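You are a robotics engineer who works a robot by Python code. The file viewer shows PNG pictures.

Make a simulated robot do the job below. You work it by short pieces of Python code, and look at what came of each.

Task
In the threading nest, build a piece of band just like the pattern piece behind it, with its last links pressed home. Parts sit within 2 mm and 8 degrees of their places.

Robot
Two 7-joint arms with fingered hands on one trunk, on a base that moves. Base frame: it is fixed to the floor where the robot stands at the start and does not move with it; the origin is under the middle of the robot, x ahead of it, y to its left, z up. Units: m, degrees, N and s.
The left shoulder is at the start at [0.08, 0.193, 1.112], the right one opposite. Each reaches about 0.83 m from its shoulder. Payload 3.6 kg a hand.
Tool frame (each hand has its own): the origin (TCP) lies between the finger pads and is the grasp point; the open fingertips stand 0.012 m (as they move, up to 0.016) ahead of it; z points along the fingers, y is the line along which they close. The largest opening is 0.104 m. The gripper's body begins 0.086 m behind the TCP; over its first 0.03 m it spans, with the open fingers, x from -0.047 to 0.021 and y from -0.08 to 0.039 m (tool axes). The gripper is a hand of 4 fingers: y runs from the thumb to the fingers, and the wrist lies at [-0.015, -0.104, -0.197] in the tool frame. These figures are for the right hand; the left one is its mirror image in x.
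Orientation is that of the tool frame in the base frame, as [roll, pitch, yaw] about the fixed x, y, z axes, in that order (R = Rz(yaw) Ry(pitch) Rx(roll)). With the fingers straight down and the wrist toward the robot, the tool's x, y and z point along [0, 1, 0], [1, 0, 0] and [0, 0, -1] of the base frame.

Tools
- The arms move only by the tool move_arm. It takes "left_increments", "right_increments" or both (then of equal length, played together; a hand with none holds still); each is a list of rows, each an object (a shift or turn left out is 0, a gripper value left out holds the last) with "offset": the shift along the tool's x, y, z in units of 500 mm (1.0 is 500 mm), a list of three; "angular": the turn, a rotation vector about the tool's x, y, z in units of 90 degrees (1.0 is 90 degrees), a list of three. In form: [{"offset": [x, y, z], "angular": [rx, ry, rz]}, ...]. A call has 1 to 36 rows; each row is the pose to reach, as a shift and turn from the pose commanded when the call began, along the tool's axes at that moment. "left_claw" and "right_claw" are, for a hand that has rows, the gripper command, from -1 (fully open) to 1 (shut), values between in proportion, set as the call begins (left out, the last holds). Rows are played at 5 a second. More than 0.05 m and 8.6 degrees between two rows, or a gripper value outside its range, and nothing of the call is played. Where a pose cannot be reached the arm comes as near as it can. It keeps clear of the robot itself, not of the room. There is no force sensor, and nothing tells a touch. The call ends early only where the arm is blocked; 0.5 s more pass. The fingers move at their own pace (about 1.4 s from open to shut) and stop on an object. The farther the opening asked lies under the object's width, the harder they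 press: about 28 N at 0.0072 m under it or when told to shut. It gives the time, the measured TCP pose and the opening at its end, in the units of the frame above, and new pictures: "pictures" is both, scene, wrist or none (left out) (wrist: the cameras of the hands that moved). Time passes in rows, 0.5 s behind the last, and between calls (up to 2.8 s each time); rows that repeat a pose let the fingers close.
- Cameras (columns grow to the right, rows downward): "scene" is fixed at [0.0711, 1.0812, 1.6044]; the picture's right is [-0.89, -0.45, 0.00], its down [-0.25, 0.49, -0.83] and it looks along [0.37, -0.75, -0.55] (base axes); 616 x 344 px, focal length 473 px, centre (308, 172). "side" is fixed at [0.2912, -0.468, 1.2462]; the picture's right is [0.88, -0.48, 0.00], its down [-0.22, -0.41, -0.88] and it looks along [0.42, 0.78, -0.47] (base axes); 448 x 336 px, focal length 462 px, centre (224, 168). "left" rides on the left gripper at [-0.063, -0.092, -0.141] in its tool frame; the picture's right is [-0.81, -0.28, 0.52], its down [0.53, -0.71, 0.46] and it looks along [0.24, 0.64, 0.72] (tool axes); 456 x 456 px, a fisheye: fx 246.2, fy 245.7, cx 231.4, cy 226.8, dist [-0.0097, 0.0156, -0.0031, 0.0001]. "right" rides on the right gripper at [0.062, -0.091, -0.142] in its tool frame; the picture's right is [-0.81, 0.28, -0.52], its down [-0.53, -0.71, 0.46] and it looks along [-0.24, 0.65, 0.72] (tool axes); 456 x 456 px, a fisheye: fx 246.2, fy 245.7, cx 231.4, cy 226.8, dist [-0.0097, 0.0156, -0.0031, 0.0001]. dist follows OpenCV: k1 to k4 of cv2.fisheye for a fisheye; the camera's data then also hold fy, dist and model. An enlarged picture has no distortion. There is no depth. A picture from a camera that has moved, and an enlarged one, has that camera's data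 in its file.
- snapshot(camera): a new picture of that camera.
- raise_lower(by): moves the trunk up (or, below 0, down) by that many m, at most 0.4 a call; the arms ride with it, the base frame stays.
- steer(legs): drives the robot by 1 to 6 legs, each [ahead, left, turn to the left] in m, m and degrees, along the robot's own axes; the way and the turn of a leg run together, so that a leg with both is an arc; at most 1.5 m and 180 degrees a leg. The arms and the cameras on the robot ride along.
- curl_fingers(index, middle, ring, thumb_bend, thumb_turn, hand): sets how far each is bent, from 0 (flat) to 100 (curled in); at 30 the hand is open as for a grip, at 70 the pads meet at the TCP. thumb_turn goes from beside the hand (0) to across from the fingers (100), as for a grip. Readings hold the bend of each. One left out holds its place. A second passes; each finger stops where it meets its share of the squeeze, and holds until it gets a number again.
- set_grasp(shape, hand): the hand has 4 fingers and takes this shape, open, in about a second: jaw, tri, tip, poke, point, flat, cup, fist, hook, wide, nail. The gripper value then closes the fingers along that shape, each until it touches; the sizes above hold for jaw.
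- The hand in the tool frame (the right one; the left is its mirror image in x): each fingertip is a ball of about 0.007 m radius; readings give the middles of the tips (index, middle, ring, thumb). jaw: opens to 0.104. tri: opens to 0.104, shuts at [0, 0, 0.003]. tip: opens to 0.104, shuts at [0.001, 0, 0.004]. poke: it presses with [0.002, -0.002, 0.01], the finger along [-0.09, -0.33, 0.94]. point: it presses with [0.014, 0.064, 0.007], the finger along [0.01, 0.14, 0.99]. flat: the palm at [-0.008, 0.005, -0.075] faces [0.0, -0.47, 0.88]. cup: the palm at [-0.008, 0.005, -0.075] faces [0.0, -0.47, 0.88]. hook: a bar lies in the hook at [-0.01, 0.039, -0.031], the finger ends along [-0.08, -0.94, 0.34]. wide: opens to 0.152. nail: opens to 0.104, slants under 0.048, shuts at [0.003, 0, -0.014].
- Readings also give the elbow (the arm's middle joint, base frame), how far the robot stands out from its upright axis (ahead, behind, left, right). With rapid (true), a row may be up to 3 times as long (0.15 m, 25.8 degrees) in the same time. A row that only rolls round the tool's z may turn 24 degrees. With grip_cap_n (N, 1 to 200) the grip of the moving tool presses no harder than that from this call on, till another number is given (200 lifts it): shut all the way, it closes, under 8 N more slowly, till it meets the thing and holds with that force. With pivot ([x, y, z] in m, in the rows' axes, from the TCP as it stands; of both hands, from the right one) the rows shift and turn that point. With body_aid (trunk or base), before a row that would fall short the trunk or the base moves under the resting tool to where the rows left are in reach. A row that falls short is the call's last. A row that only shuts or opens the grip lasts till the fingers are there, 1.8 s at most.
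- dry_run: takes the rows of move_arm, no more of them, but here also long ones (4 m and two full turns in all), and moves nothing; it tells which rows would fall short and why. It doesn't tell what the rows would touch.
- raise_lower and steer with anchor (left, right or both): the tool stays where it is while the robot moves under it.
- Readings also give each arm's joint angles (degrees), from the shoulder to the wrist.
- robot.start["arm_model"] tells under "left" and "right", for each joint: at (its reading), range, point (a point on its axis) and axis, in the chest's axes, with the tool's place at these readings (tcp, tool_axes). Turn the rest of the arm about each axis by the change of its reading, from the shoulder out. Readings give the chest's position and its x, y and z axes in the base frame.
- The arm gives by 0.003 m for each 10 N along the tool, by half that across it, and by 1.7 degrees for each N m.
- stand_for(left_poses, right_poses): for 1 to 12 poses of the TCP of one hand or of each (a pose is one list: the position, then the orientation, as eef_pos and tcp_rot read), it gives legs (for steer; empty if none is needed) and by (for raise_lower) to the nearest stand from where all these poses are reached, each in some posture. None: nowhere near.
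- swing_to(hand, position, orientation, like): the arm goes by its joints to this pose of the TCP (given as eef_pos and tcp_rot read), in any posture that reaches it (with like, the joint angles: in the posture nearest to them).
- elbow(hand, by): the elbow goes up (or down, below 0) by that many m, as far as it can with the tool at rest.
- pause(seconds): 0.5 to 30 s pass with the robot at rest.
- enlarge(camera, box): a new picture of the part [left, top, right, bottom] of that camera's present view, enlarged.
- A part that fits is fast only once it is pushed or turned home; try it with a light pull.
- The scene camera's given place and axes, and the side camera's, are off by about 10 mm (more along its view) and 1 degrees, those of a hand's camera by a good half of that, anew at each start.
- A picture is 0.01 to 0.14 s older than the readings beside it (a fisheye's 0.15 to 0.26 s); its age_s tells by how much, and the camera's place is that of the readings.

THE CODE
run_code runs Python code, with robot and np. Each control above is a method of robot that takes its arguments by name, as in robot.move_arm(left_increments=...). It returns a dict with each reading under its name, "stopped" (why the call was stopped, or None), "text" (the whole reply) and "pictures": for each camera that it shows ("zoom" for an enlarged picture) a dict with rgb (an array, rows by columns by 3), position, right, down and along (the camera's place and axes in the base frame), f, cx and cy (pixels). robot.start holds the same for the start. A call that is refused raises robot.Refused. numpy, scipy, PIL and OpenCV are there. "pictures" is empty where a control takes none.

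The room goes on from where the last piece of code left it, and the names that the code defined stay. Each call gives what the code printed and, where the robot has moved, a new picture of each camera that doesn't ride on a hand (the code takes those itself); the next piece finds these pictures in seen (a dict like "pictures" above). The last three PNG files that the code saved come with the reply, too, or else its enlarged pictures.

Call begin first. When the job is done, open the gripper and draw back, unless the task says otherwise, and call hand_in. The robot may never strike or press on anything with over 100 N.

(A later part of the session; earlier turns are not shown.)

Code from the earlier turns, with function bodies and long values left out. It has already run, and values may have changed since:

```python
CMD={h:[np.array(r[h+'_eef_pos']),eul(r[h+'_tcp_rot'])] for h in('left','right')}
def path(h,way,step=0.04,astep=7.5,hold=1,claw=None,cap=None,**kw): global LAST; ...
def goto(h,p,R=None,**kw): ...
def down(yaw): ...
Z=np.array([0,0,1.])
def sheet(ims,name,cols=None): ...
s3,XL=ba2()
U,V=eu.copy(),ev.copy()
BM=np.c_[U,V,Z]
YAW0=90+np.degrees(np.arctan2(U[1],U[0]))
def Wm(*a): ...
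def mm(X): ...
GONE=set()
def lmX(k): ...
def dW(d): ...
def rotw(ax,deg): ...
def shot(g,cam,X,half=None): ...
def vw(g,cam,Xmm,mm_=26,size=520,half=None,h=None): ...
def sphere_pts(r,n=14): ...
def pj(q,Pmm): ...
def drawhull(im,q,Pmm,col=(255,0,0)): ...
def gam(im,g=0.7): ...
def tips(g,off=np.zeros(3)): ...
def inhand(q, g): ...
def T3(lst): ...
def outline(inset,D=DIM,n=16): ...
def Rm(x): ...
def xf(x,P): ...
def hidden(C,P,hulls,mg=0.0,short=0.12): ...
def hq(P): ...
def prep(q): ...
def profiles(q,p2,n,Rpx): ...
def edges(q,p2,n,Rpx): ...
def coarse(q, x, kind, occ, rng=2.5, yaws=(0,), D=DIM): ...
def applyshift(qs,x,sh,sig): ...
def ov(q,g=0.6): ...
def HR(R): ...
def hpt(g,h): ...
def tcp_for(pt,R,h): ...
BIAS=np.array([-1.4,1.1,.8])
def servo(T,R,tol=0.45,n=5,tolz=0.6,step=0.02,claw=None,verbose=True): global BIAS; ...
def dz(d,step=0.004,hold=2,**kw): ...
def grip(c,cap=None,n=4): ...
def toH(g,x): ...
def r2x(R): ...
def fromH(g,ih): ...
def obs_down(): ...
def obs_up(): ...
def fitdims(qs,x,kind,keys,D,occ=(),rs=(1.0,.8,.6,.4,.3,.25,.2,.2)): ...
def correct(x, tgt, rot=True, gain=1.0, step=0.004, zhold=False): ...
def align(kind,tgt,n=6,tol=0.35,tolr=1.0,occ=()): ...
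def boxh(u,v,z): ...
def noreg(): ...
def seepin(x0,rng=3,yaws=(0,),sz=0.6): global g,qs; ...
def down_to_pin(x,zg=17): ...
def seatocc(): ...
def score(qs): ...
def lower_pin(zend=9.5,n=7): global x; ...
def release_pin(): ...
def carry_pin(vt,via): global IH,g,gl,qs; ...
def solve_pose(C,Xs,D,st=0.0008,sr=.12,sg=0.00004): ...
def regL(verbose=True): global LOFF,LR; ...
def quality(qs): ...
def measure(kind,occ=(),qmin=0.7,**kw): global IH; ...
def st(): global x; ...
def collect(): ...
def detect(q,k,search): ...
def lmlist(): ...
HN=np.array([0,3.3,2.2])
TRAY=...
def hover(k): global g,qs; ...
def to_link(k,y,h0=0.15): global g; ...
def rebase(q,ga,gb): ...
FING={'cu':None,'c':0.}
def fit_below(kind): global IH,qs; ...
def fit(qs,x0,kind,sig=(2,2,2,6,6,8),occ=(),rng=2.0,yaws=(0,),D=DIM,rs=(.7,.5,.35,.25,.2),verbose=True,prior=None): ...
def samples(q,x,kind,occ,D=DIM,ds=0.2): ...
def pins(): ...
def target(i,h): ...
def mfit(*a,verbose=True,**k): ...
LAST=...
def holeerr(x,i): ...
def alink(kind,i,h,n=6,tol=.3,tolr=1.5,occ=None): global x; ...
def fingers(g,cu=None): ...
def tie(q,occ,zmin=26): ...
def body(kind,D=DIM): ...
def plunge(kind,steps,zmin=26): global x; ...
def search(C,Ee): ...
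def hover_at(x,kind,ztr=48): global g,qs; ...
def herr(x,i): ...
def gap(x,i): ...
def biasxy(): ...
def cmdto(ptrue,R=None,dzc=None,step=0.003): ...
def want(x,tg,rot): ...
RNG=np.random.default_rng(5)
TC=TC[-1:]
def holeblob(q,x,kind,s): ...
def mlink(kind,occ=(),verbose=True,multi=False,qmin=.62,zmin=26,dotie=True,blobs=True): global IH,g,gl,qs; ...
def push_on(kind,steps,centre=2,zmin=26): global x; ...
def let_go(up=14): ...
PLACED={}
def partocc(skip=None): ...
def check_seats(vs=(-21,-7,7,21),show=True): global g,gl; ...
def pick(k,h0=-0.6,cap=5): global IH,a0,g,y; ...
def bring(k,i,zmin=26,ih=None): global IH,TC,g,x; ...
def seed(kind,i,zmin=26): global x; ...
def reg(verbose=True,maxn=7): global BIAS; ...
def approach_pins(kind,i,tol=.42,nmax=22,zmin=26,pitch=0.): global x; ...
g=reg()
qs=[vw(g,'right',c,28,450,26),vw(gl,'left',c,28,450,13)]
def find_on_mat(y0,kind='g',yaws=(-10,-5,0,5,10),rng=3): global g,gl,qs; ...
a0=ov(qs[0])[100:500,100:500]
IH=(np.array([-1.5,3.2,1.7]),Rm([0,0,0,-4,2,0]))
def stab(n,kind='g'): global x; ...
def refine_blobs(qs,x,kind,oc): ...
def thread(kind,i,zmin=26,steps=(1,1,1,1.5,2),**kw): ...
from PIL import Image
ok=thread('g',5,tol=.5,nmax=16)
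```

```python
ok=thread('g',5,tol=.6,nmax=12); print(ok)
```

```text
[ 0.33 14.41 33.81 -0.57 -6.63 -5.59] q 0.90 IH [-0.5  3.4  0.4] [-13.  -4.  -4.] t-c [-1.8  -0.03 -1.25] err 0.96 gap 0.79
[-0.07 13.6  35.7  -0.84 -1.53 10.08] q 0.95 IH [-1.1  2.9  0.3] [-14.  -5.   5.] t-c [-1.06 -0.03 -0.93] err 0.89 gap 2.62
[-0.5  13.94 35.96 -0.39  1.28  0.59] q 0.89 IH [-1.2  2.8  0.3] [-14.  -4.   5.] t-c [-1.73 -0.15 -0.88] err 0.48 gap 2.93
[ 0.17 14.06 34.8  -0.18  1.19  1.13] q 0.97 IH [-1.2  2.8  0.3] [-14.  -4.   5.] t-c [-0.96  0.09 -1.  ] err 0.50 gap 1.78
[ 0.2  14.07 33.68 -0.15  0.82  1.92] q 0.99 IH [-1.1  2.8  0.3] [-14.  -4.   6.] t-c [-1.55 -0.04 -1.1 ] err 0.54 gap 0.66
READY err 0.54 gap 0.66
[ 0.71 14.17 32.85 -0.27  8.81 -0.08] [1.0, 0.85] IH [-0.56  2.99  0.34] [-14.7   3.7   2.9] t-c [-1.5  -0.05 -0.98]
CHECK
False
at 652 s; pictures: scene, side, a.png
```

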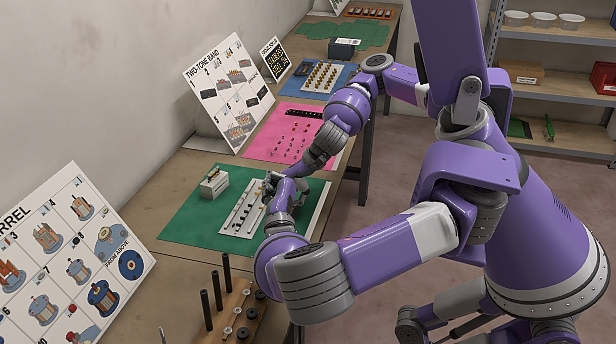

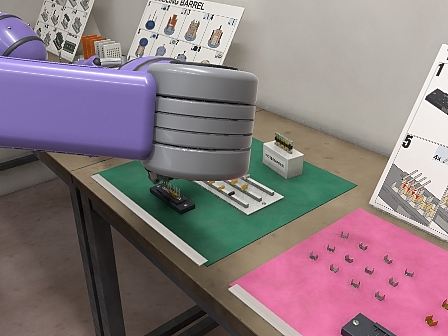

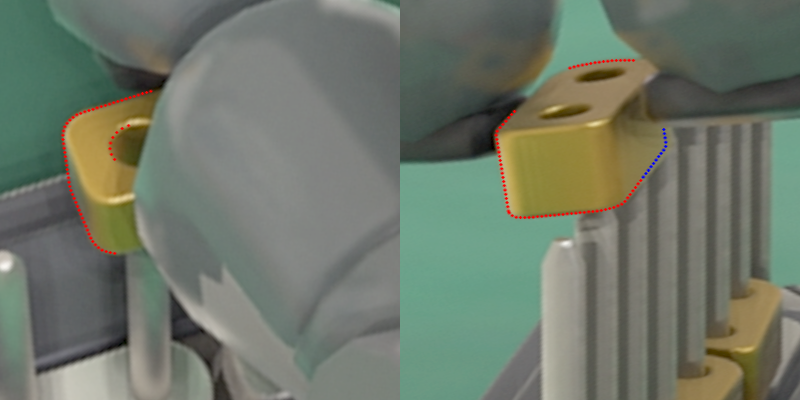

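```python
dz(3,step=0.0015); x=mlink('g',seatocc(),multi=True); sheet([ov(q) for q in qs],'a.png')
```

```text
[ 0.58 14.28 35.01 -0.16  8.78  0.01] [1.0, 0.84] IH [-0.63  3.04  0.45] [-14.6   3.7   3. ] t-c [-1.58  0.03 -1.95]
at 653 s; pictures: scene, side, a.png
```

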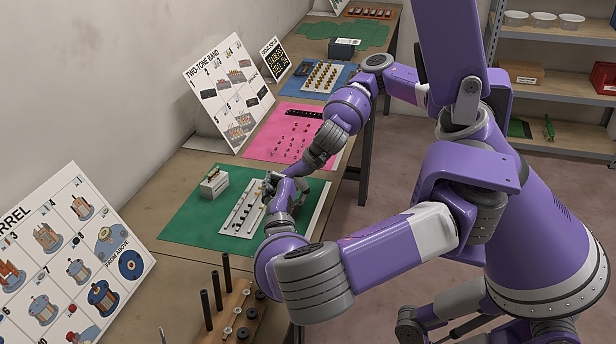

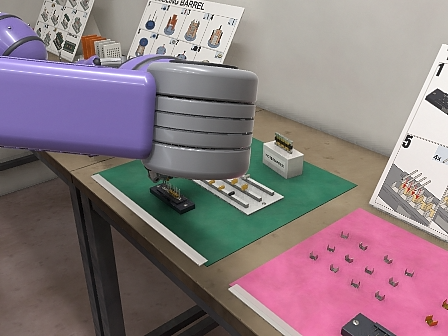

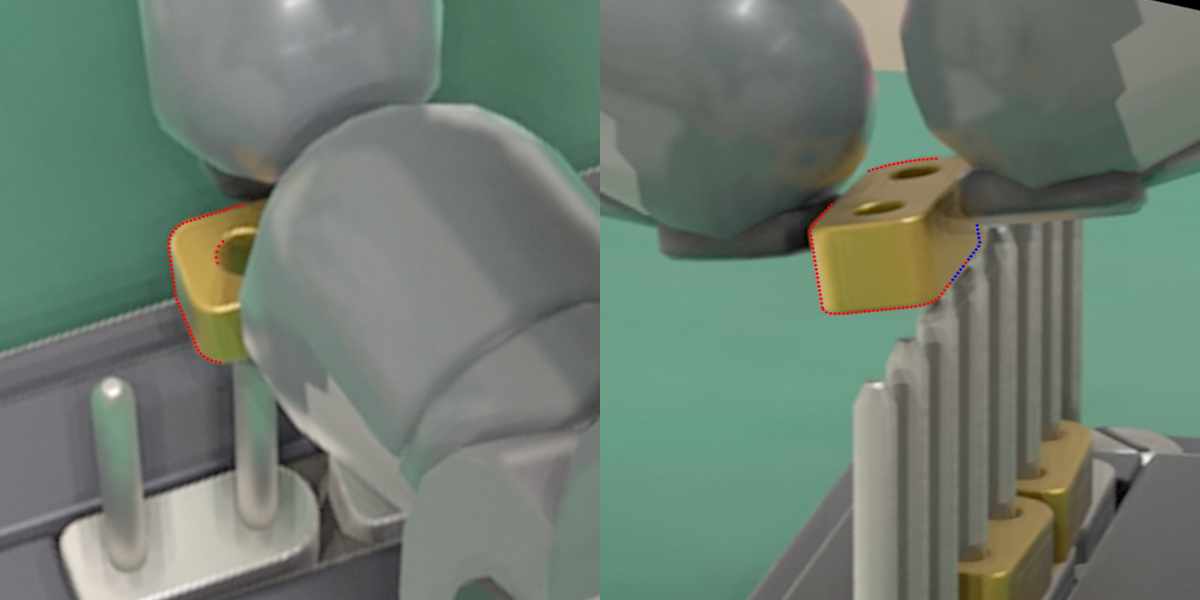

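```python
def carry_to_mat(spot=(29,-79),h=4):
    global g
    c=mm(CMD['right'][0]); tg=np.array([spot[0],spot[1],-1.6+h,0,0,0.])
    R=BM@(Rm(tg)@IH[1].T)@BM.T@down(YAW0); T=tcp_for(tg[:3],R,IH[0])-BIAS
    path('right',[(Wm(c[0]+2,c[1],c[2]+6),None),(Wm(T[0],c[1],c[2]+6),None),(Wm(T[0],T[1],c[2]+6),R),(Wm(T),R)],step=0.008,astep=3,hold=2)
    g=reg(); return tg,R
tg,R=carry_to_mat(); x0=fromH(g,IH); qs=[vw(g,'right',x0[:3]+[0,0,2],30,600,28)]
y=fit(qs,x0,'g',sig=(.5,.5,.5,4,5,5),occ=fingers(g),rng=.5,rs=(.5,.35,.25,.2)); print(x0.round(2)); sheet([ov(q) for q in qs],'a.png')
```

```text
reg 11 of 11 rms 0.062 true-cmd [-1.89 -0.48 -0.92]
fit [ 28.27 -79.6    2.86  -0.42  -0.23   0.62] sd [0.5  0.12 0.58 2.38 5.04 2.56] ['50/50']
[ 28.62 -79.48   2.96   0.     0.33   0.12]
at 658 s; pictures: scene, side, a.png
```

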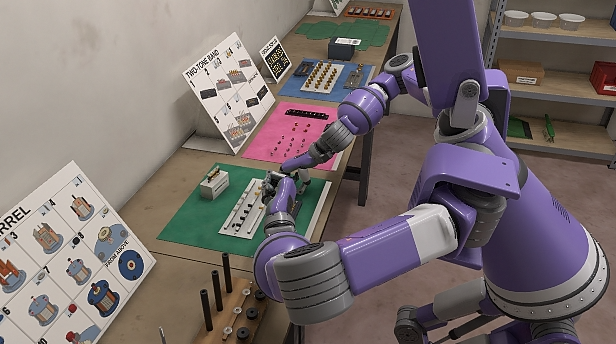

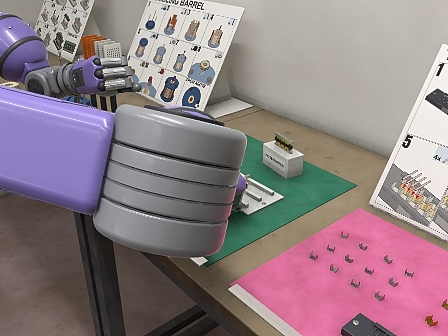

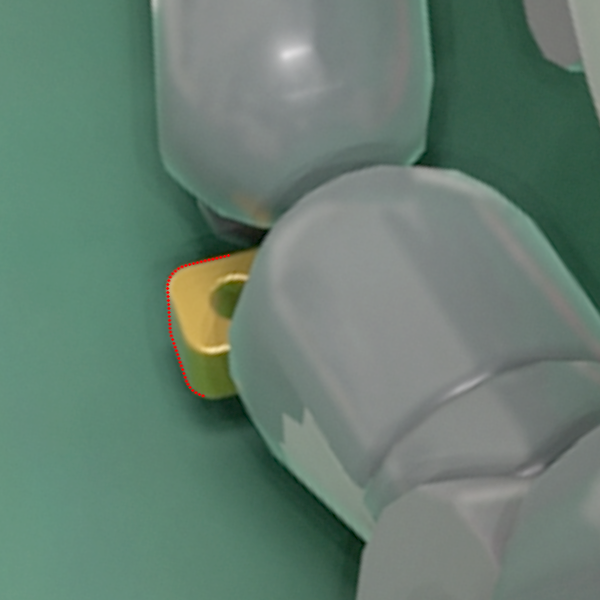

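```python
dz(-4.3,step=0.0015); grip(0.9,5,3); grip(0.85,5,2); FING['cu']=None; dz(8,step=0.004)
y0=np.array([28.4,-79.5,-1.6,0,0,0.]); y=hover_at(y0,'g'); y=find_on_mat(y); print(y.round(2)); sheet([ov(q) for q in qs],'a.png')
```

```text
w 0.0064 [0.0041, 0.0101, -0.014] [0.0017, -0.0111, -0.0146] [74.0, 93.0, 95.0, 50.0, 100.0]
w 0.0082 [0.0045, 0.0121, -0.0142] [0.0018, -0.0106, -0.0149] [74.0, 93.0, 95.0, 50.0, 100.0]
reg 11 of 11 rms 0.050 true-cmd [-1.29  0.76 -1.02]
fit [ 27.97 -79.67  -1.6    0.     0.     0.69] sd [0.14 0.06 0.05 0.1  0.1  2.01] ['94/94']
fit [ 27.98 -79.67  -1.6    0.     0.01   0.99] sd [0.2  0.06 0.05 0.1  0.1  2.79] ['93/93']
[ 27.98 -79.67  -1.6    0.     0.01   0.99]
at 665 s; pictures: scene, side, a.png
```

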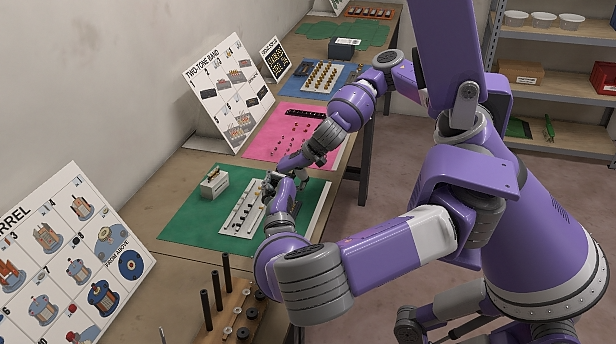

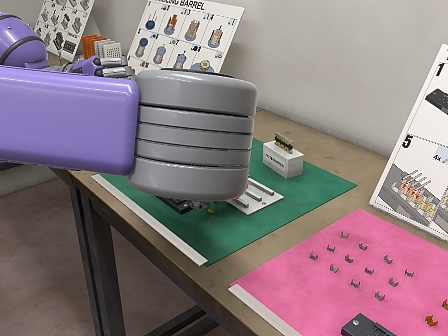

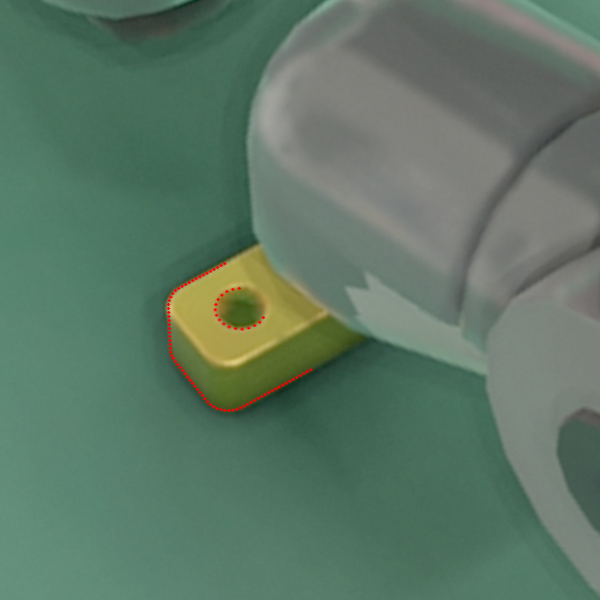

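```python
e=to_link('g3',y,-0.9); assert np.hypot(*e[:2])<1.0
grip(1.0,2,10); dz(4,step=0.002); dz(8,step=0.004); g=reg(False); a0=gam(vw(g,'right',y[:3]+[0,0,14],26,400,26)['rgb']); sheet([a0],'a.png')
```

```text
servo err [-0.09  0.24 -0.52]
reg 11 of 11 rms 0.055 true-cmd [-1.34  0.47 -0.17]
at link, err [-0.08  0.05 -0.32]
w 0.0024 [0.0046, 0.0075, -0.014] [0.0032, -0.0084, -0.0155] [75.0, 96.0, 97.0, 50.0, 100.0]
at 671 s; pictures: scene, side, a.png
```

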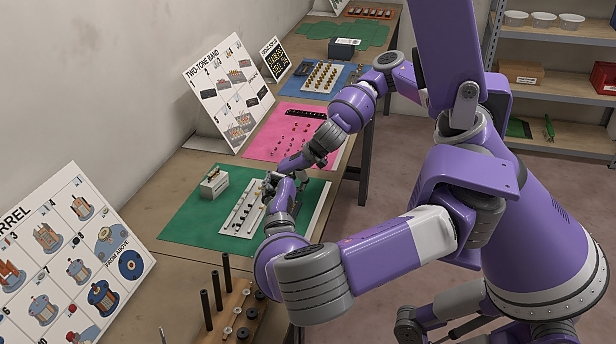

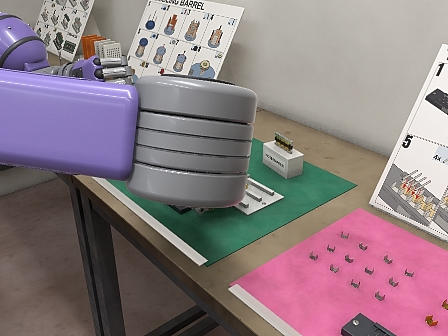

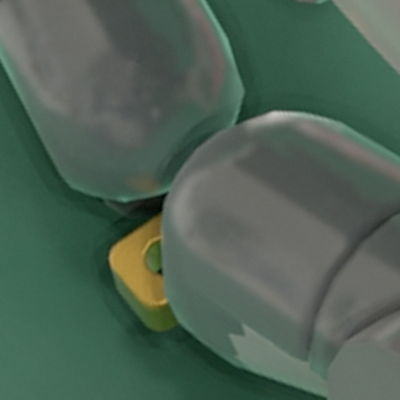

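```python
bring('g3',5,ih=(np.array([-1.5,3.,1.3]),Rm([0,0,0,-11,2,3]))); seed('g',5); sheet([ov(q) for q in qs],'a.png')
```

```text
[ 1.24 13.82 41.9  -2.46 -7.65  2.8 ] [1.0, 0.98] IH [-0.56  2.62  1.23] [-13.3  -5.7   5.2] t-c [-1.48  0.15 -1.  ]
[ 1.17 14.04 40.35 -1.24  7.71 -1.44] [0.9, 0.9] IH [-0.09  2.79  1.02] [-14.9   2.1   1.6] t-c [-0.88  0.26 -0.95]
[-1.47 13.69 38.81 -0.58  0.62  0.95] [1.0, 0.94] IH [-0.21  2.77  0.93] [-15.7   2.3   1.6] t-c [-2.01 -0.5  -1.3 ]
[-1.53 13.86 37.56 -0.53 -0.15  1.05] [1.0, 0.98] IH [-0.21  2.71  0.8 ] [-15.7   2.3   1.2] t-c [-2.77 -0.22 -1.27]
at 679 s; pictures: scene, side, a.png
```

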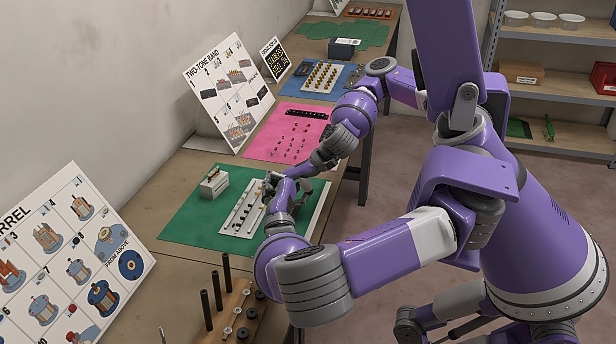

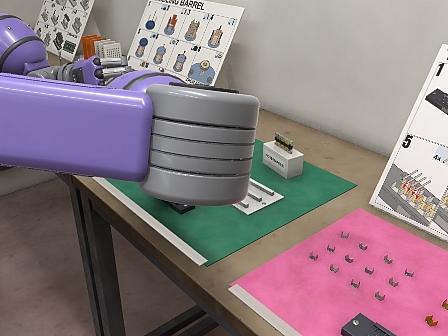

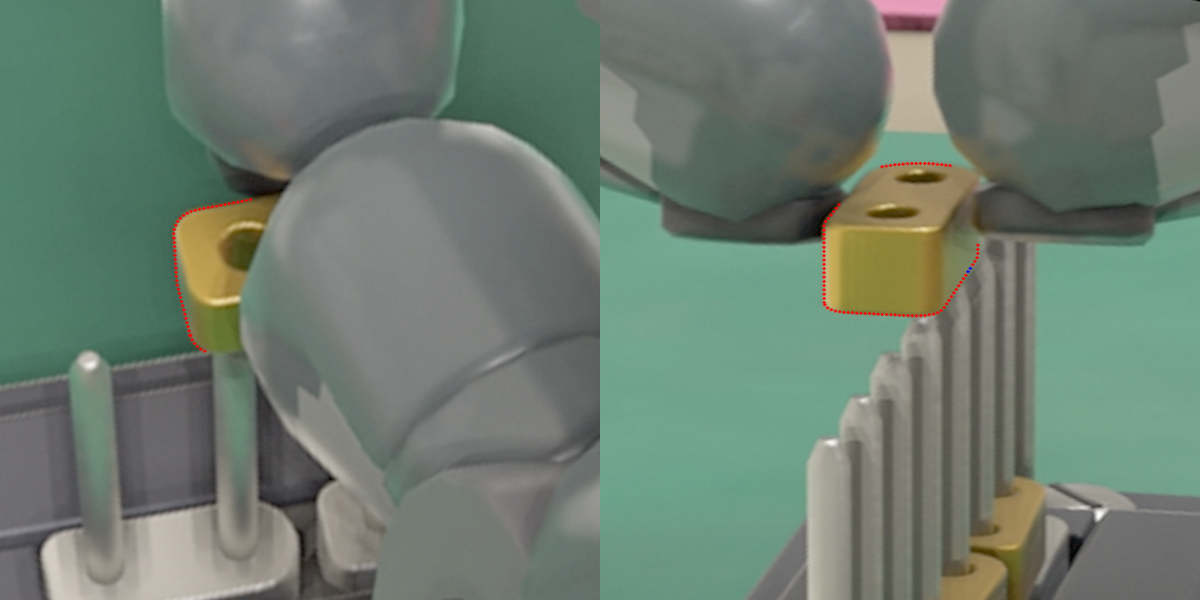

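```python
ok=thread('g',5,tol=.56,nmax=14); print(ok)
```

```text
[-0.45 13.99 36.49 -0.48  0.11  1.02] q 0.99 IH [-0.3  2.8  0.9] [-16.   3.   1.] t-c [-1.97 -0.19 -0.98] err 0.42 gap 3.45
[-0.57 14.05 35.27 -0.47  0.23  1.24] q 0.91 IH [-0.2  2.7  0.8] [-16.   3.   1.] t-c [-2.03 -0.01 -1.04] err 0.47 gap 2.23
[-0.61 14.1  34.05 -0.55  0.34  0.88] q 0.94 IH [-0.3  2.8  1. ] [-16.   3.   1.] t-c [-1.77 -0.08 -1.46] err 0.53 gap 1.00
[-0.68 14.04 32.93 -0.71 -5.85  0.94] q 0.97 IH [-0.3  2.7  0.6] [-16.  -3.   2.] t-c [-1.93 -0.15 -1.51] err 0.57 gap -0.13
[-0.04 13.66 35.39 -0.92 -0.36  3.45] q 0.93 IH [-0.3  2.5  0.2] [-17.  -4.   4.] t-c [-1.6  -0.49 -1.15] err 0.71 gap 2.32
[ 0.23 13.56 36.28 -0.29 -0.54  1.16] q 0.99 IH [-0.4  2.6  0.5] [-17.  -4.   4.] t-c [-1.33 -0.62 -0.88] err 0.92 gap 3.25
[ 0.38 13.43 36.34 -0.39 -0.47  0.84] q 0.99 IH [-0.4  2.6  0.4] [-17.  -4.   4.] t-c [-1.4  -0.8  -1.02] err 1.11 gap 3.30
[ 0.11 13.83 36.21 -0.39 -0.24  1.36] q 0.95 IH [-0.4  2.6  0.4] [-17.  -4.   4.] t-c [-1.59 -0.55 -1.14] err 0.62 gap 3.17
[ 0.34 13.5  36.29 -0.43 -0.41  0.96] q 0.99 IH [-0.4  2.6  0.4] [-17.  -4.   4.] t-c [-1.48 -0.97 -1.09] err 1.03 gap 3.25
[ 0.22 13.67 36.16 -0.42 -0.28  1.09] q 0.98 IH [-0.4  2.6  0.4] [-17.  -4.   4.] t-c [-1.17 -0.87 -1.2 ] err 0.82 gap 3.12
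[ 0.23 13.66 36.21 -0.44 -0.31  1.08] q 0.97 IH [-0.4  2.5  0.4] [-17.  -4.   4.] t-c [-1.32 -0.92 -1.09] err 0.83 gap 3.17
[ 0.28 13.69 36.35 -0.66 -0.26 -0.24] q 0.91 IH [-0.4  2.6  0.4] [-18.  -4.   3.] t-c [-0.99 -0.8  -1.09] err 0.89 gap 3.29
[-0.12 14.19 36.2   0.15 -0.09  2.24] q 0.96 IH [-0.3  2.6  0.4] [-18.  -4.   5.] t-c [-1.43 -0.5  -1.07] err 0.45 gap 3.18
[ 0.56 14.3  35.22  0.48  2.2  -2.98] q 0.94 IH [0.1 2.9 0.4] [-17.  -2.  -1.] t-c [-1.11 -0.9  -1.16] err 1.04 gap 2.19
False
at 690 s; pictures: scene, side, a.png
```

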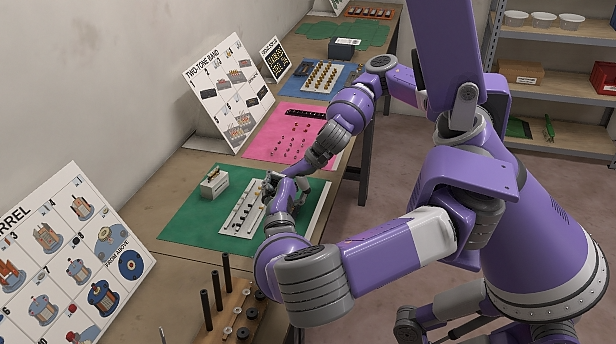

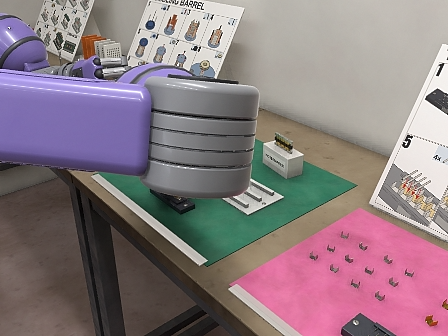

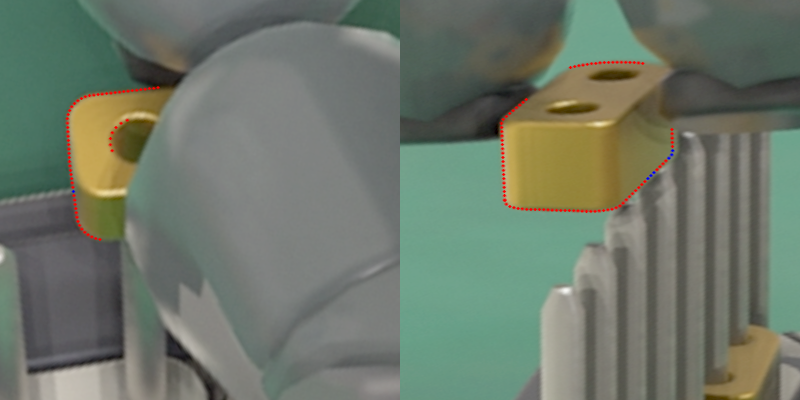

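```python
def approach_pins(kind,i,tol=.5,nmax=22,zmin=26,pitch=0.):
    global x
    occ=seatocc(); tg=target(i,0); tg[3]=pitch; base=herr(target(i,0),i); tol=max(tol,base+.25)
    for it in range(nmax):
        e=herr(x,i); gp=gap(x,i); er=np.abs((tg-x)[3:]); tilt=er[:2].max()>(3.5 if gp>1.3 else 7)
        if e<tol+(.08 if gp<2.4 else 0)+(.1 if gp<.3 else 0) and not tilt:
            if gp<0.8: print('READY err %.2f gap %.2f'%(e,gp)); return True
            cmdto(mm(g['p']),dzc=-1.0 if gp>1.15 else -0.8)
        else:
            rot=er[:2].max()>1.8 or er[2]>1.5
            h=max(min(gp,2.6),2.1); t=tg.copy(); t[2]+=h; p,R=want(x,t,rot)
            if it>1 and not rot: R=rotw(Z,RNG.choice([-.5,.5])*(er[2]<.6)+(tg-x)[5]*(er[2]>=.6))@R; p[:2]+=RNG.normal(0,.12,2)+.35*(tg-x)[:2]
            if gp<1.2: dz(1.3)
            cmdto(p,R)
        x=mlink(kind,occ,zmin=zmin,verbose=False); print(x.round(2),'q %.2f'%quality(qs),'IH',IH[0].round(1),r2x(IH[1]).round(0),'t-c',TC[-1].round(2),'err %.2f gap %.2f'%(herr(x,i),gap(x,i)),np.round(np.array(LAST['right_fingertips'])[[0,3]].ravel()*1000,1))
    return False
ok=thread('g',5,tol=.56,nmax=14); print(ok)
```

```text
[-0.23 14.23 35.08 -0.23  0.55  0.62] q 0.94 IH [0.2 2.9 0.4] [-18.  -1.  -2.] t-c [-1.38 -0.61 -1.14] err 0.46 gap 2.05 [  4.    8.5 -13.7   2.7  -9.5 -14.6]
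[ 0.24 14.39 33.83 -0.19  0.7   0.97] q 0.97 IH [0.1 2.9 0.4] [-17.  -1.  -1.] t-c [-0.76 -0.59 -1.44] err 0.75 gap 0.81 [  4.    8.5 -13.7   2.7  -9.5 -14.6]
[-0.07 14.49 35.24 -0.23  0.79  1.41] q 0.95 IH [0.1 2.9 0.5] [-17.  -1.  -1.] t-c [-0.78 -0.26 -1.14] err 0.73 gap 2.22 [  4.    8.5 -13.7   2.7  -9.5 -14.6]
[ 0.17 14.36 34.26 -0.27  0.48  1.06] q 0.97 IH [0.1 2.9 0.4] [-18.  -1.  -1.] t-c [-0.69 -0.03 -2.12] err 0.69 gap 1.23 [  4.    8.5 -13.7   2.7  -9.5 -14.6]
[-0.71 13.92 34.91 -0.31  0.77  0.4 ] q 0.97 IH [0.1 2.9 0.3] [-18.  -1.  -1.] t-c [-1.45 -0.55 -1.56] err 0.61 gap 1.88 [  4.    8.5 -13.7   2.7  -9.5 -14.6]
[-0.06 14.   33.91 -0.31  0.82  0.68] q 0.97 IH [0.1 2.9 0.4] [-18.  -1.  -1.] t-c [-0.42 -0.45 -1.64] err 0.41 gap 0.88 [  4.    8.5 -13.7   2.7  -9.5 -14.6]
[-0.09 13.99 33.22 -0.34  1.29  0.71] q 1.00 IH [0.2 2.8 0.2] [-18.  -1.  -1.] t-c [-1.04 -0.5  -1.29] err 0.40 gap 0.19 [  4.    8.5 -13.7   2.7  -9.5 -14.6]
READY err 0.40 gap 0.19
[-0.12 14.01 32.12 -0.27  1.47  0.71] [0.8, 0.98] IH [0.15 2.78 0.05] [-17.6  -0.4  -1.2] t-c [-1.   -0.46 -1.24]
[-0.19 14.18 30.8   0.06  0.16  0.33] [1.0, 0.93] IH [0.11 3.03 0.29] [-17.3  -1.7  -1.4] t-c [-0.98 -0.46 -1.87]
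[-0.26 14.21 29.74 -0.2   0.42  0.22] [1.0, 0.88] IH [0.05 3.05 0.41] [-17.5  -1.5  -1.5] t-c [-0.98 -0.43 -2.05]
[-0.34 14.23 28.7  -0.33  0.49 -1.07] [1.0, 0.91] IH [-0.09  3.13  0.54] [-17.7  -1.4  -2.8] t-c [-0.94 -0.44 -1.74]
[-0.42 14.27 27.29 -0.7   1.61 -0.94] [1.0, 0.95] IH [-0.13  3.18  0.65] [-18.   -0.2  -2.9] t-c [-0.97 -0.41 -1.27]
True
at 700 s; pictures: scene, side, a.png
```

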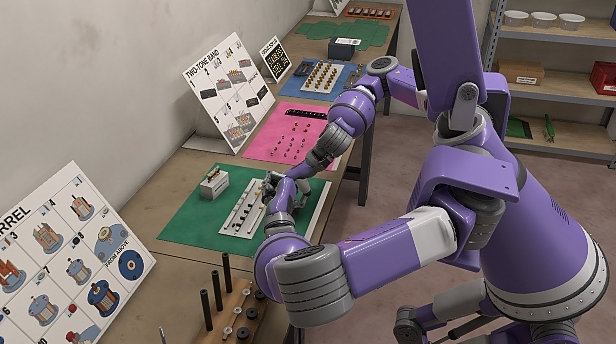

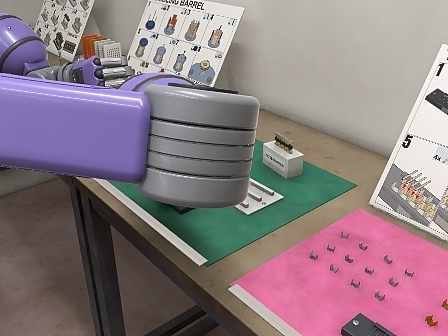

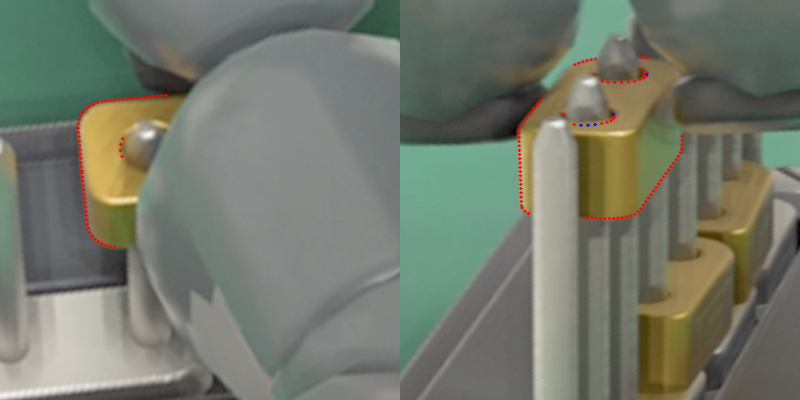

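```python
let_go(); PLACED['g3']=np.array([-.2,14.1,13.6,0,0,0]); check_seats()
```

```text
w 0.0058 [0.0039, 0.0101, -0.0127] [0.0028, -0.0116, -0.0149] [74.0, 94.0, 95.0, 50.0, 100.0]
w 0.0071 [0.0043, 0.0107, -0.0131] [0.0028, -0.0129, -0.0155] [74.0, 93.0, 95.0, 50.0, 100.0]
fit [ -0.03 -21.16   8.25  -0.17  -0.02   1.12] sd [0.07 0.08 0.09 0.24 0.23 0.37] ['194/200', '133/155']
fit [-0.3  -7.11  8.21  0.13  0.19  0.43] sd [0.11 0.12 0.13 0.38 0.35 0.36] ['146/147', '123/141']
fit [-0.33  7.25  8.32 -0.01  0.05 -0.26] sd [0.1  0.12 0.13 0.37 0.33 0.37] ['141/144', '126/146']
fit [-0.25 21.26  8.28  0.05  0.02 -0.09] sd [0.06 0.06 0.1  0.21 0.19 0.33] ['178/193', '226/246']
spacing [7.   6.92 7.   7.42 7.   6.98 7.  ] u [ 0.03 -0.11 -0.19 -0.24 -0.32 -0.29 -0.24 -0.23]
at 704 s; pictures: scene, side, a.png
```

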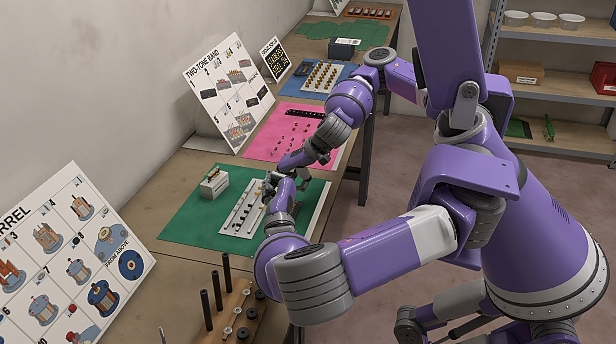

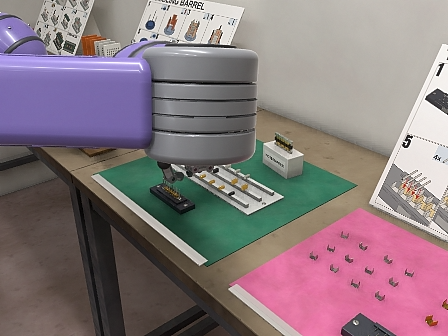

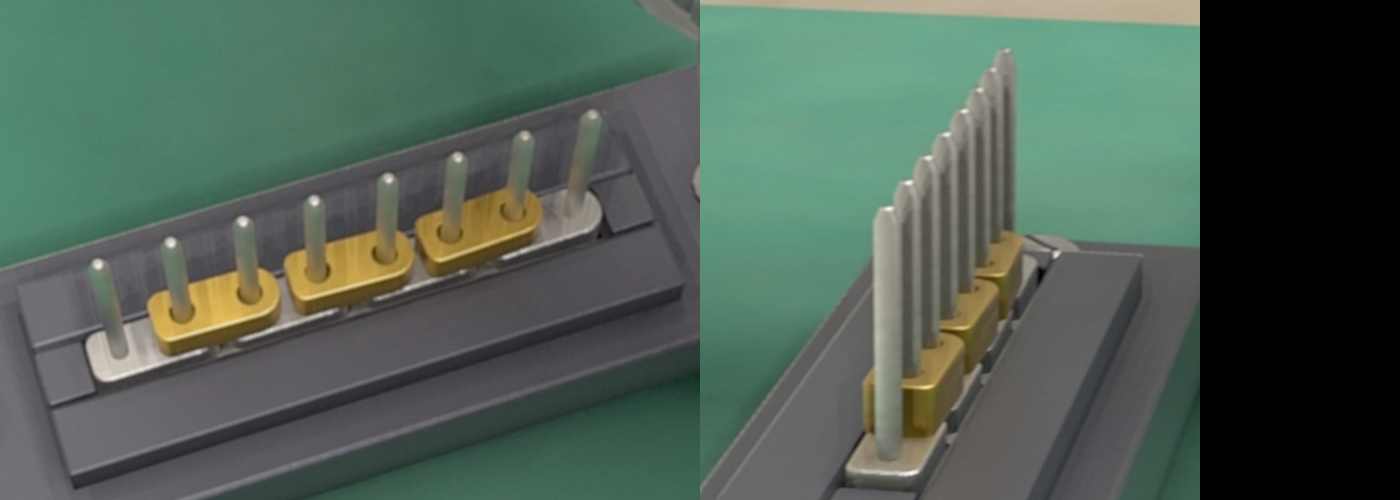

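```python
FING['cu']=None; y=hover('k1'); print(y.round(2),quality(qs)); print({k:np.round(mm(lmX(k)),1) for k in XL}); sheet([ov(qs[0]),gam(vw(g,'right',(115,85,14),90,700,60,h=560)['rgb'])],'a.png')
```

```text
reg 9 of 9 rms 0.059 true-cmd [-0.31  0.89 -1.15]
fit [115.26  98.02  10.27  -0.     0.    89.7 ] sd [0.07 0.09 0.05 0.1  0.1  1.42] ['115/120']
[115.26  98.02  10.27  -0.     0.    89.7 ] 0.9583333333333334
{'G1a': array([118.5, -42.1,  17.3]), 'G1b': array([111.5, -42.1,  17.3]), 'G2a': array([118.5, -70.1,  17.3]), 'G2b': array([111.5, -70.1,  17.3]), 'g1a': array([86.5, 97.9, 14.3]), 'g1b': array([79.5, 97.9, 14.3]), 'g2a': array([86.5, 69.9, 14.3]), 'g2b': array([79.5, 69.9, 14.3]), 'g3a': array([86.5, 41.9, 14.3]), 'g3b': array([79.5, 41.9, 14.3]), 'g4a': array([86.5, 13.9, 14.2]), 'g4b': array([79.5, 13.9, 14.2]), 'g5a': array([ 86.5, -14.1,  14.3]), 'g5b': array([ 79.5, -14.1,  14.3]), 'g6a': array([ 86.5, -42.1,  14.3]), 'g6b': array([ 79.5, -42.1,  14.3]), 'sL': array([ 0. , 43.1,  9.8]), 'sR': array([  0. , -43.1,   9.8]), 'k1a': array([118.5,  97.9,  17.4]), 'k1b': array([111.5,  97.9,  17.3]), 'k2a': array([118.5,  69.9,  17.3]), 'k2b': array([111.5,  69.9,  17.3]), 'k3a': array([118.5,  41.9,  17.3]), 'k3b': array([111.5,  41.9,  17.3]), 'k4a': array([118.5,  13.9,  17.3]), 'k4b': array([111.5,  13.9,  17.3]), 'bta': array([ 86.5, -70.1,  14.3]), 'btb': array([ 79.5, -70.1,  14.3]), 'bla': array([131.8,  95.7,   6.5]), 'blb': array([131.3,  88.9,   6.3]), 'tL': array([115. , 120.9,   3.7]), 'tR': array([ 115. , -121. ,    3.7])}
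at 710 s; pictures: scene, side, a.png
```

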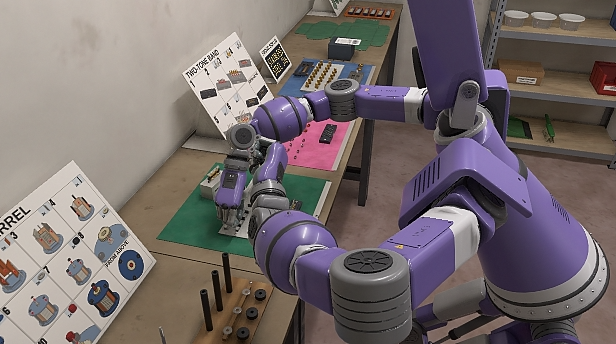

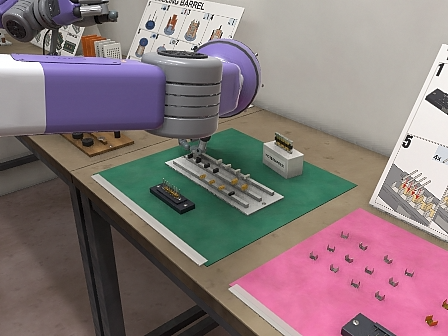

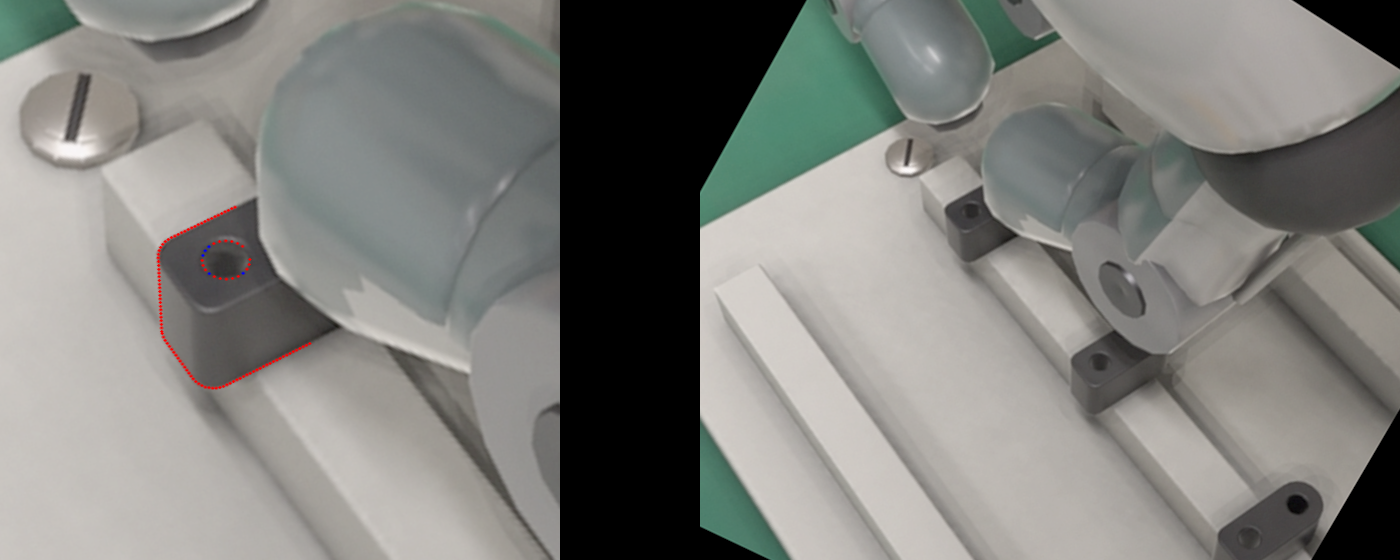

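```python
def to_link(k,y,h0=0.15,tilt=0,claw=None):
    global g
    R=rotw(U,tilt)@down(YAW0+y[5]); GONE.add(k)
    g=servo(tcp_for(y[:3]+[0,0,h0+4],R,HN),R,tol=.45,n=4,tolz=.8,step=0.005,claw=claw)
    T=tcp_for(y[:3]+[0,0,h0],R,HN); dz(T[2]-mm(g['p'])[2],step=0.002); g=reg(); e=T-mm(g['p']); print('at link, err',e.round(2))
    if abs(e[2])>.55: dz(e[2]); g=reg(); e=T-mm(g['p']); print('at link, err',e.round(2))
    return e
grip(0.79,5,3); y=TRAY['k1'].copy(); e=to_link('k1',y,0.5,-2)
a=gam(vw(g,'right',(115,85,14),70,700,50,h=560)['rgb']); sheet([a],'a.png')
```

```text
w 0.0103 [0.0026, 0.013, -0.0135] [0.0037, -0.0129, -0.0157] [73.0, 93.0, 95.0, 50.0, 100.0]
 servo err [-1.04  0.52  0.03]
 servo err [ 0.38 -0.31  0.13]
 servo err [ 0.27 -0.15  0.07]
reg 9 of 9 rms 0.071 true-cmd [-0.47  0.67 -0.05]
at link, err [ 0.26 -0.23 -1.32]
reg 9 of 9 rms 0.077 true-cmd [-0.53  0.8   1.  ]
at link, err [ 0.32 -0.37 -1.06]
at 715 s; pictures: scene, side, a.png
```

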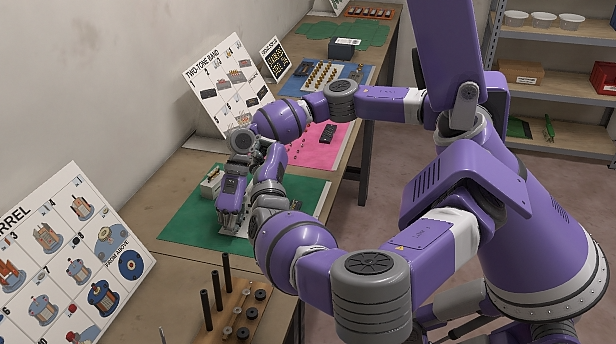

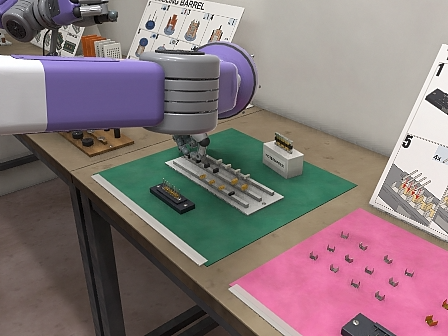

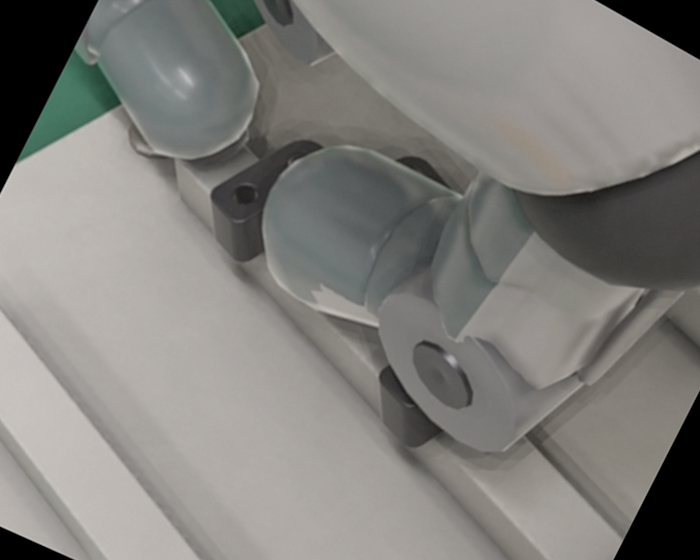

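```python
dz(6,step=0.003); BIAS[2]=-1.0
R=rotw(U,-4.5)@down(YAW0+90)
g=servo(tcp_for(y[:3]+[0,0,4.2],R,HN),R,tol=.45,n=4,tolz=.6,step=0.004,claw=0.82)
for i in range(3):
    dz(-1); g=reg(); print((mm(g['p'])-tcp_for(y[:3],R,HN)).round(2))
a=gam(vw(g,'right',(115,85,14),70,700,50,h=560)['rgb']); sheet([a],'a.png')
```

```text
servo err [-0.6   0.04  0.35]
 servo err [ 0.73 -0.27  0.25]
 servo err [0.19 0.01 0.25]
reg 9 of 9 rms 0.046 true-cmd [-0.57  0.2  -1.47]
[ 0.04 -0.72  2.73]
reg 9 of 9 rms 0.045 true-cmd [ 0.34  0.84 -1.77]
[ 0.96 -0.08  1.43]
reg 9 of 9 rms 0.050 true-cmd [ 0.22  0.98 -1.33]
[0.84 0.06 0.87]
at 720 s; pictures: scene, side, a.png
```

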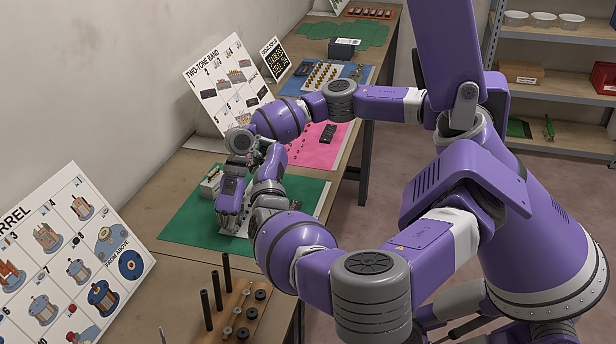

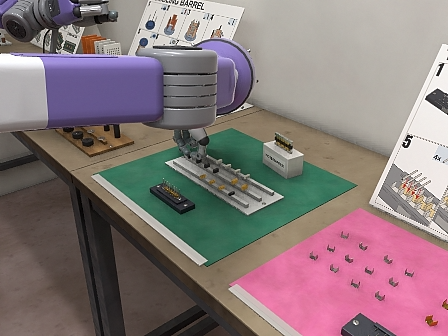

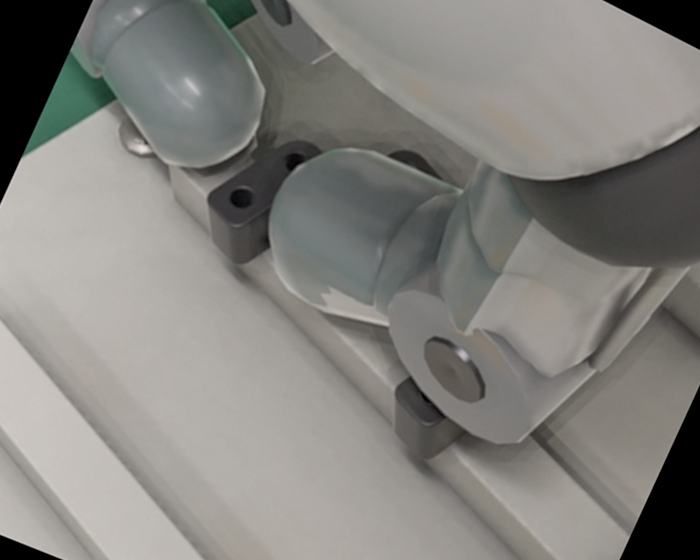

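```python
grip(1.0,2,10); dz(4,step=0.002); dz(10,step=0.004); g=reg(False); a0=gam(vw(g,'right',y[:3]+[0,0,17],26,500,26)['rgb'])
q2=[vw(g,'right',TRAY['k2'][:3]+[0,0,3],30,500,28)]; y2=fit(q2,TRAY['k2'],'k',sig=(1,1,.05,.1,.1,3),occ=fingers(g),rng=1.0,rs=(.5,.35,.25,.2))
sheet([a0,ov(q2[0])],'a.png')
```

```text
w 0.0019 [0.0039, 0.0072, -0.0126] [0.0024, -0.0105, -0.0151] [75.0, 95.0, 97.0, 50.0, 100.0]
fit [115.18  68.75  10.27  -0.     0.    89.33] sd [0.08 0.04 0.05 0.1  0.1  0.64] ['156/242']
at 725 s; pictures: scene, side, a.png
```

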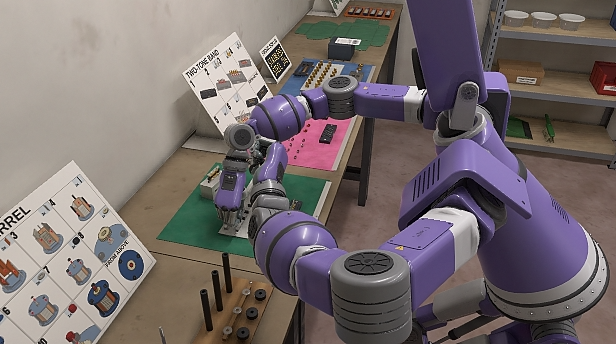

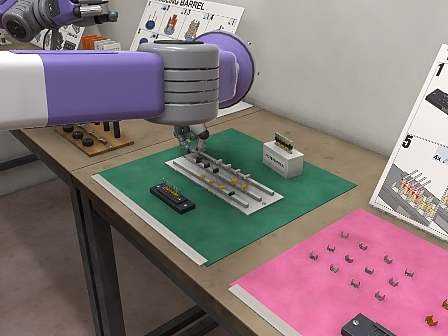

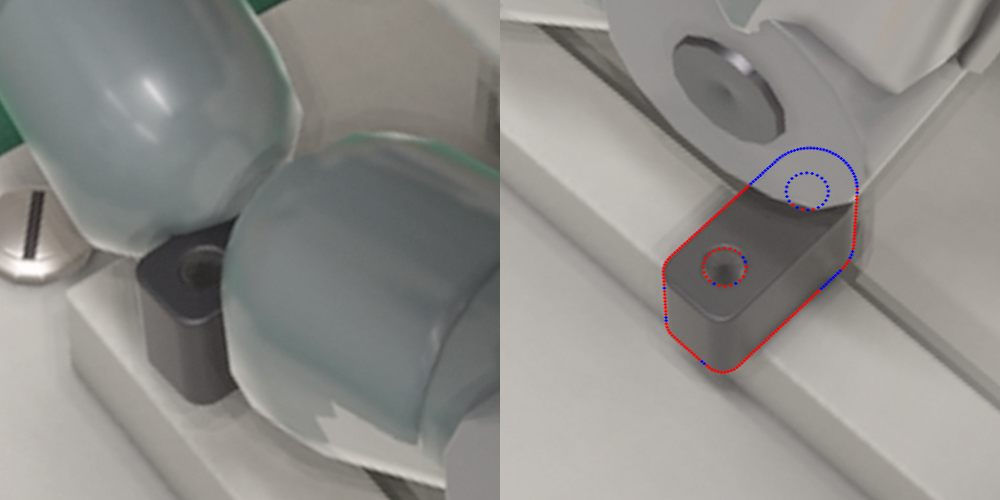

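```python
TRAY['k2']=np.array([115.1,68.75,10.27,0,0,89.5]); GONE.add('k2')
bring('k1',0,ih=(np.array([-1.,2.5,.8]),Rm([0,0,0,-5,2,2]))); sheet([ov(q) for q in qs],'a.png')
```

```text
[  2.8  -21.57  42.47   7.83  -1.48  10.81] [0.44, 0.55] IH [0.57 1.33 1.54] [ 2.7  0.7 11.3] t-c [-0.69  0.78 -1.17]
Traceback (most recent call last):
  File "code140", line 2, in <module>
    bring('k1',0,ih=(np.array([-1.,2.5,.8]),Rm([0,0,0,-5,2,2]))); sheet([ov(q) for q in qs],'a.png')
    ~~~~~^^^^^^^^^^^^^^^^^^^^^^^^^^^^^^^^^^^^^^^^^^^^^^^^^^^^^^^
  File "code110", line 15, in bring
    x=mlink(kind,seatocc(),multi=True,zmin=zmin); TC=TC[-1:]
  File "code106", line 36, in mlink
    if quality(qs)<qmin: sheet([ov(q) for q in qs],'a.png'); raise RuntimeError('poor fit')
                                                             ^^^^^^^^^^^^^^^^^^^^^^^^^^^^^^
RuntimeError: poor fit
at 733 s; pictures: scene, side, a.png
```

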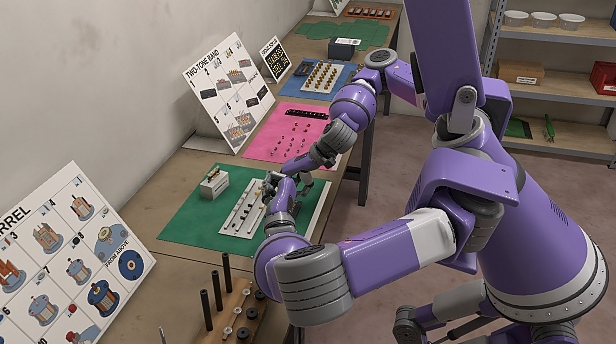

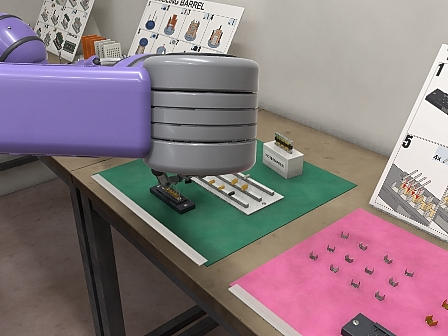

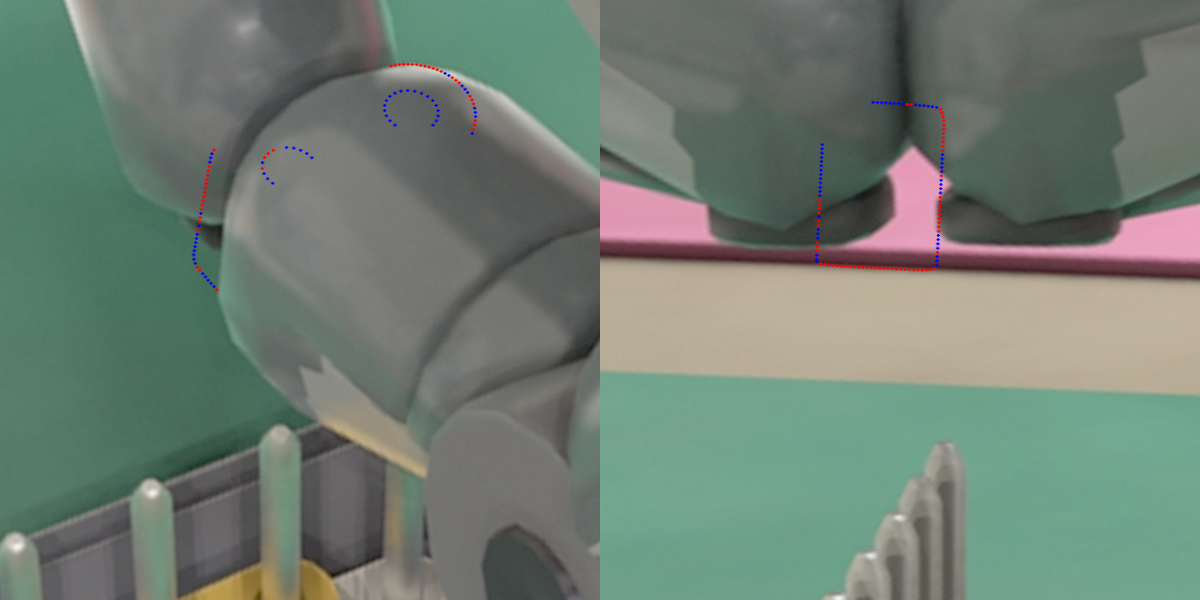

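```python
FING['cu']=None; goto('right',Wm(12,-34,70),down(YAW0),step=0.012,astep=5,hold=2); g=reg(False)
a=gam(vw(g,'right',(70,50,5),200,900,170,h=800)['rgb']); 
z=robot.enlarge(camera='side',box=[140,130,290,240])['pictures']['zoom']['rgb']
sheet([a],'a.png'); Image.fromarray(z).save('b.png')
```

```text
at 734 s; pictures: scene, side, a.png, b.png
```

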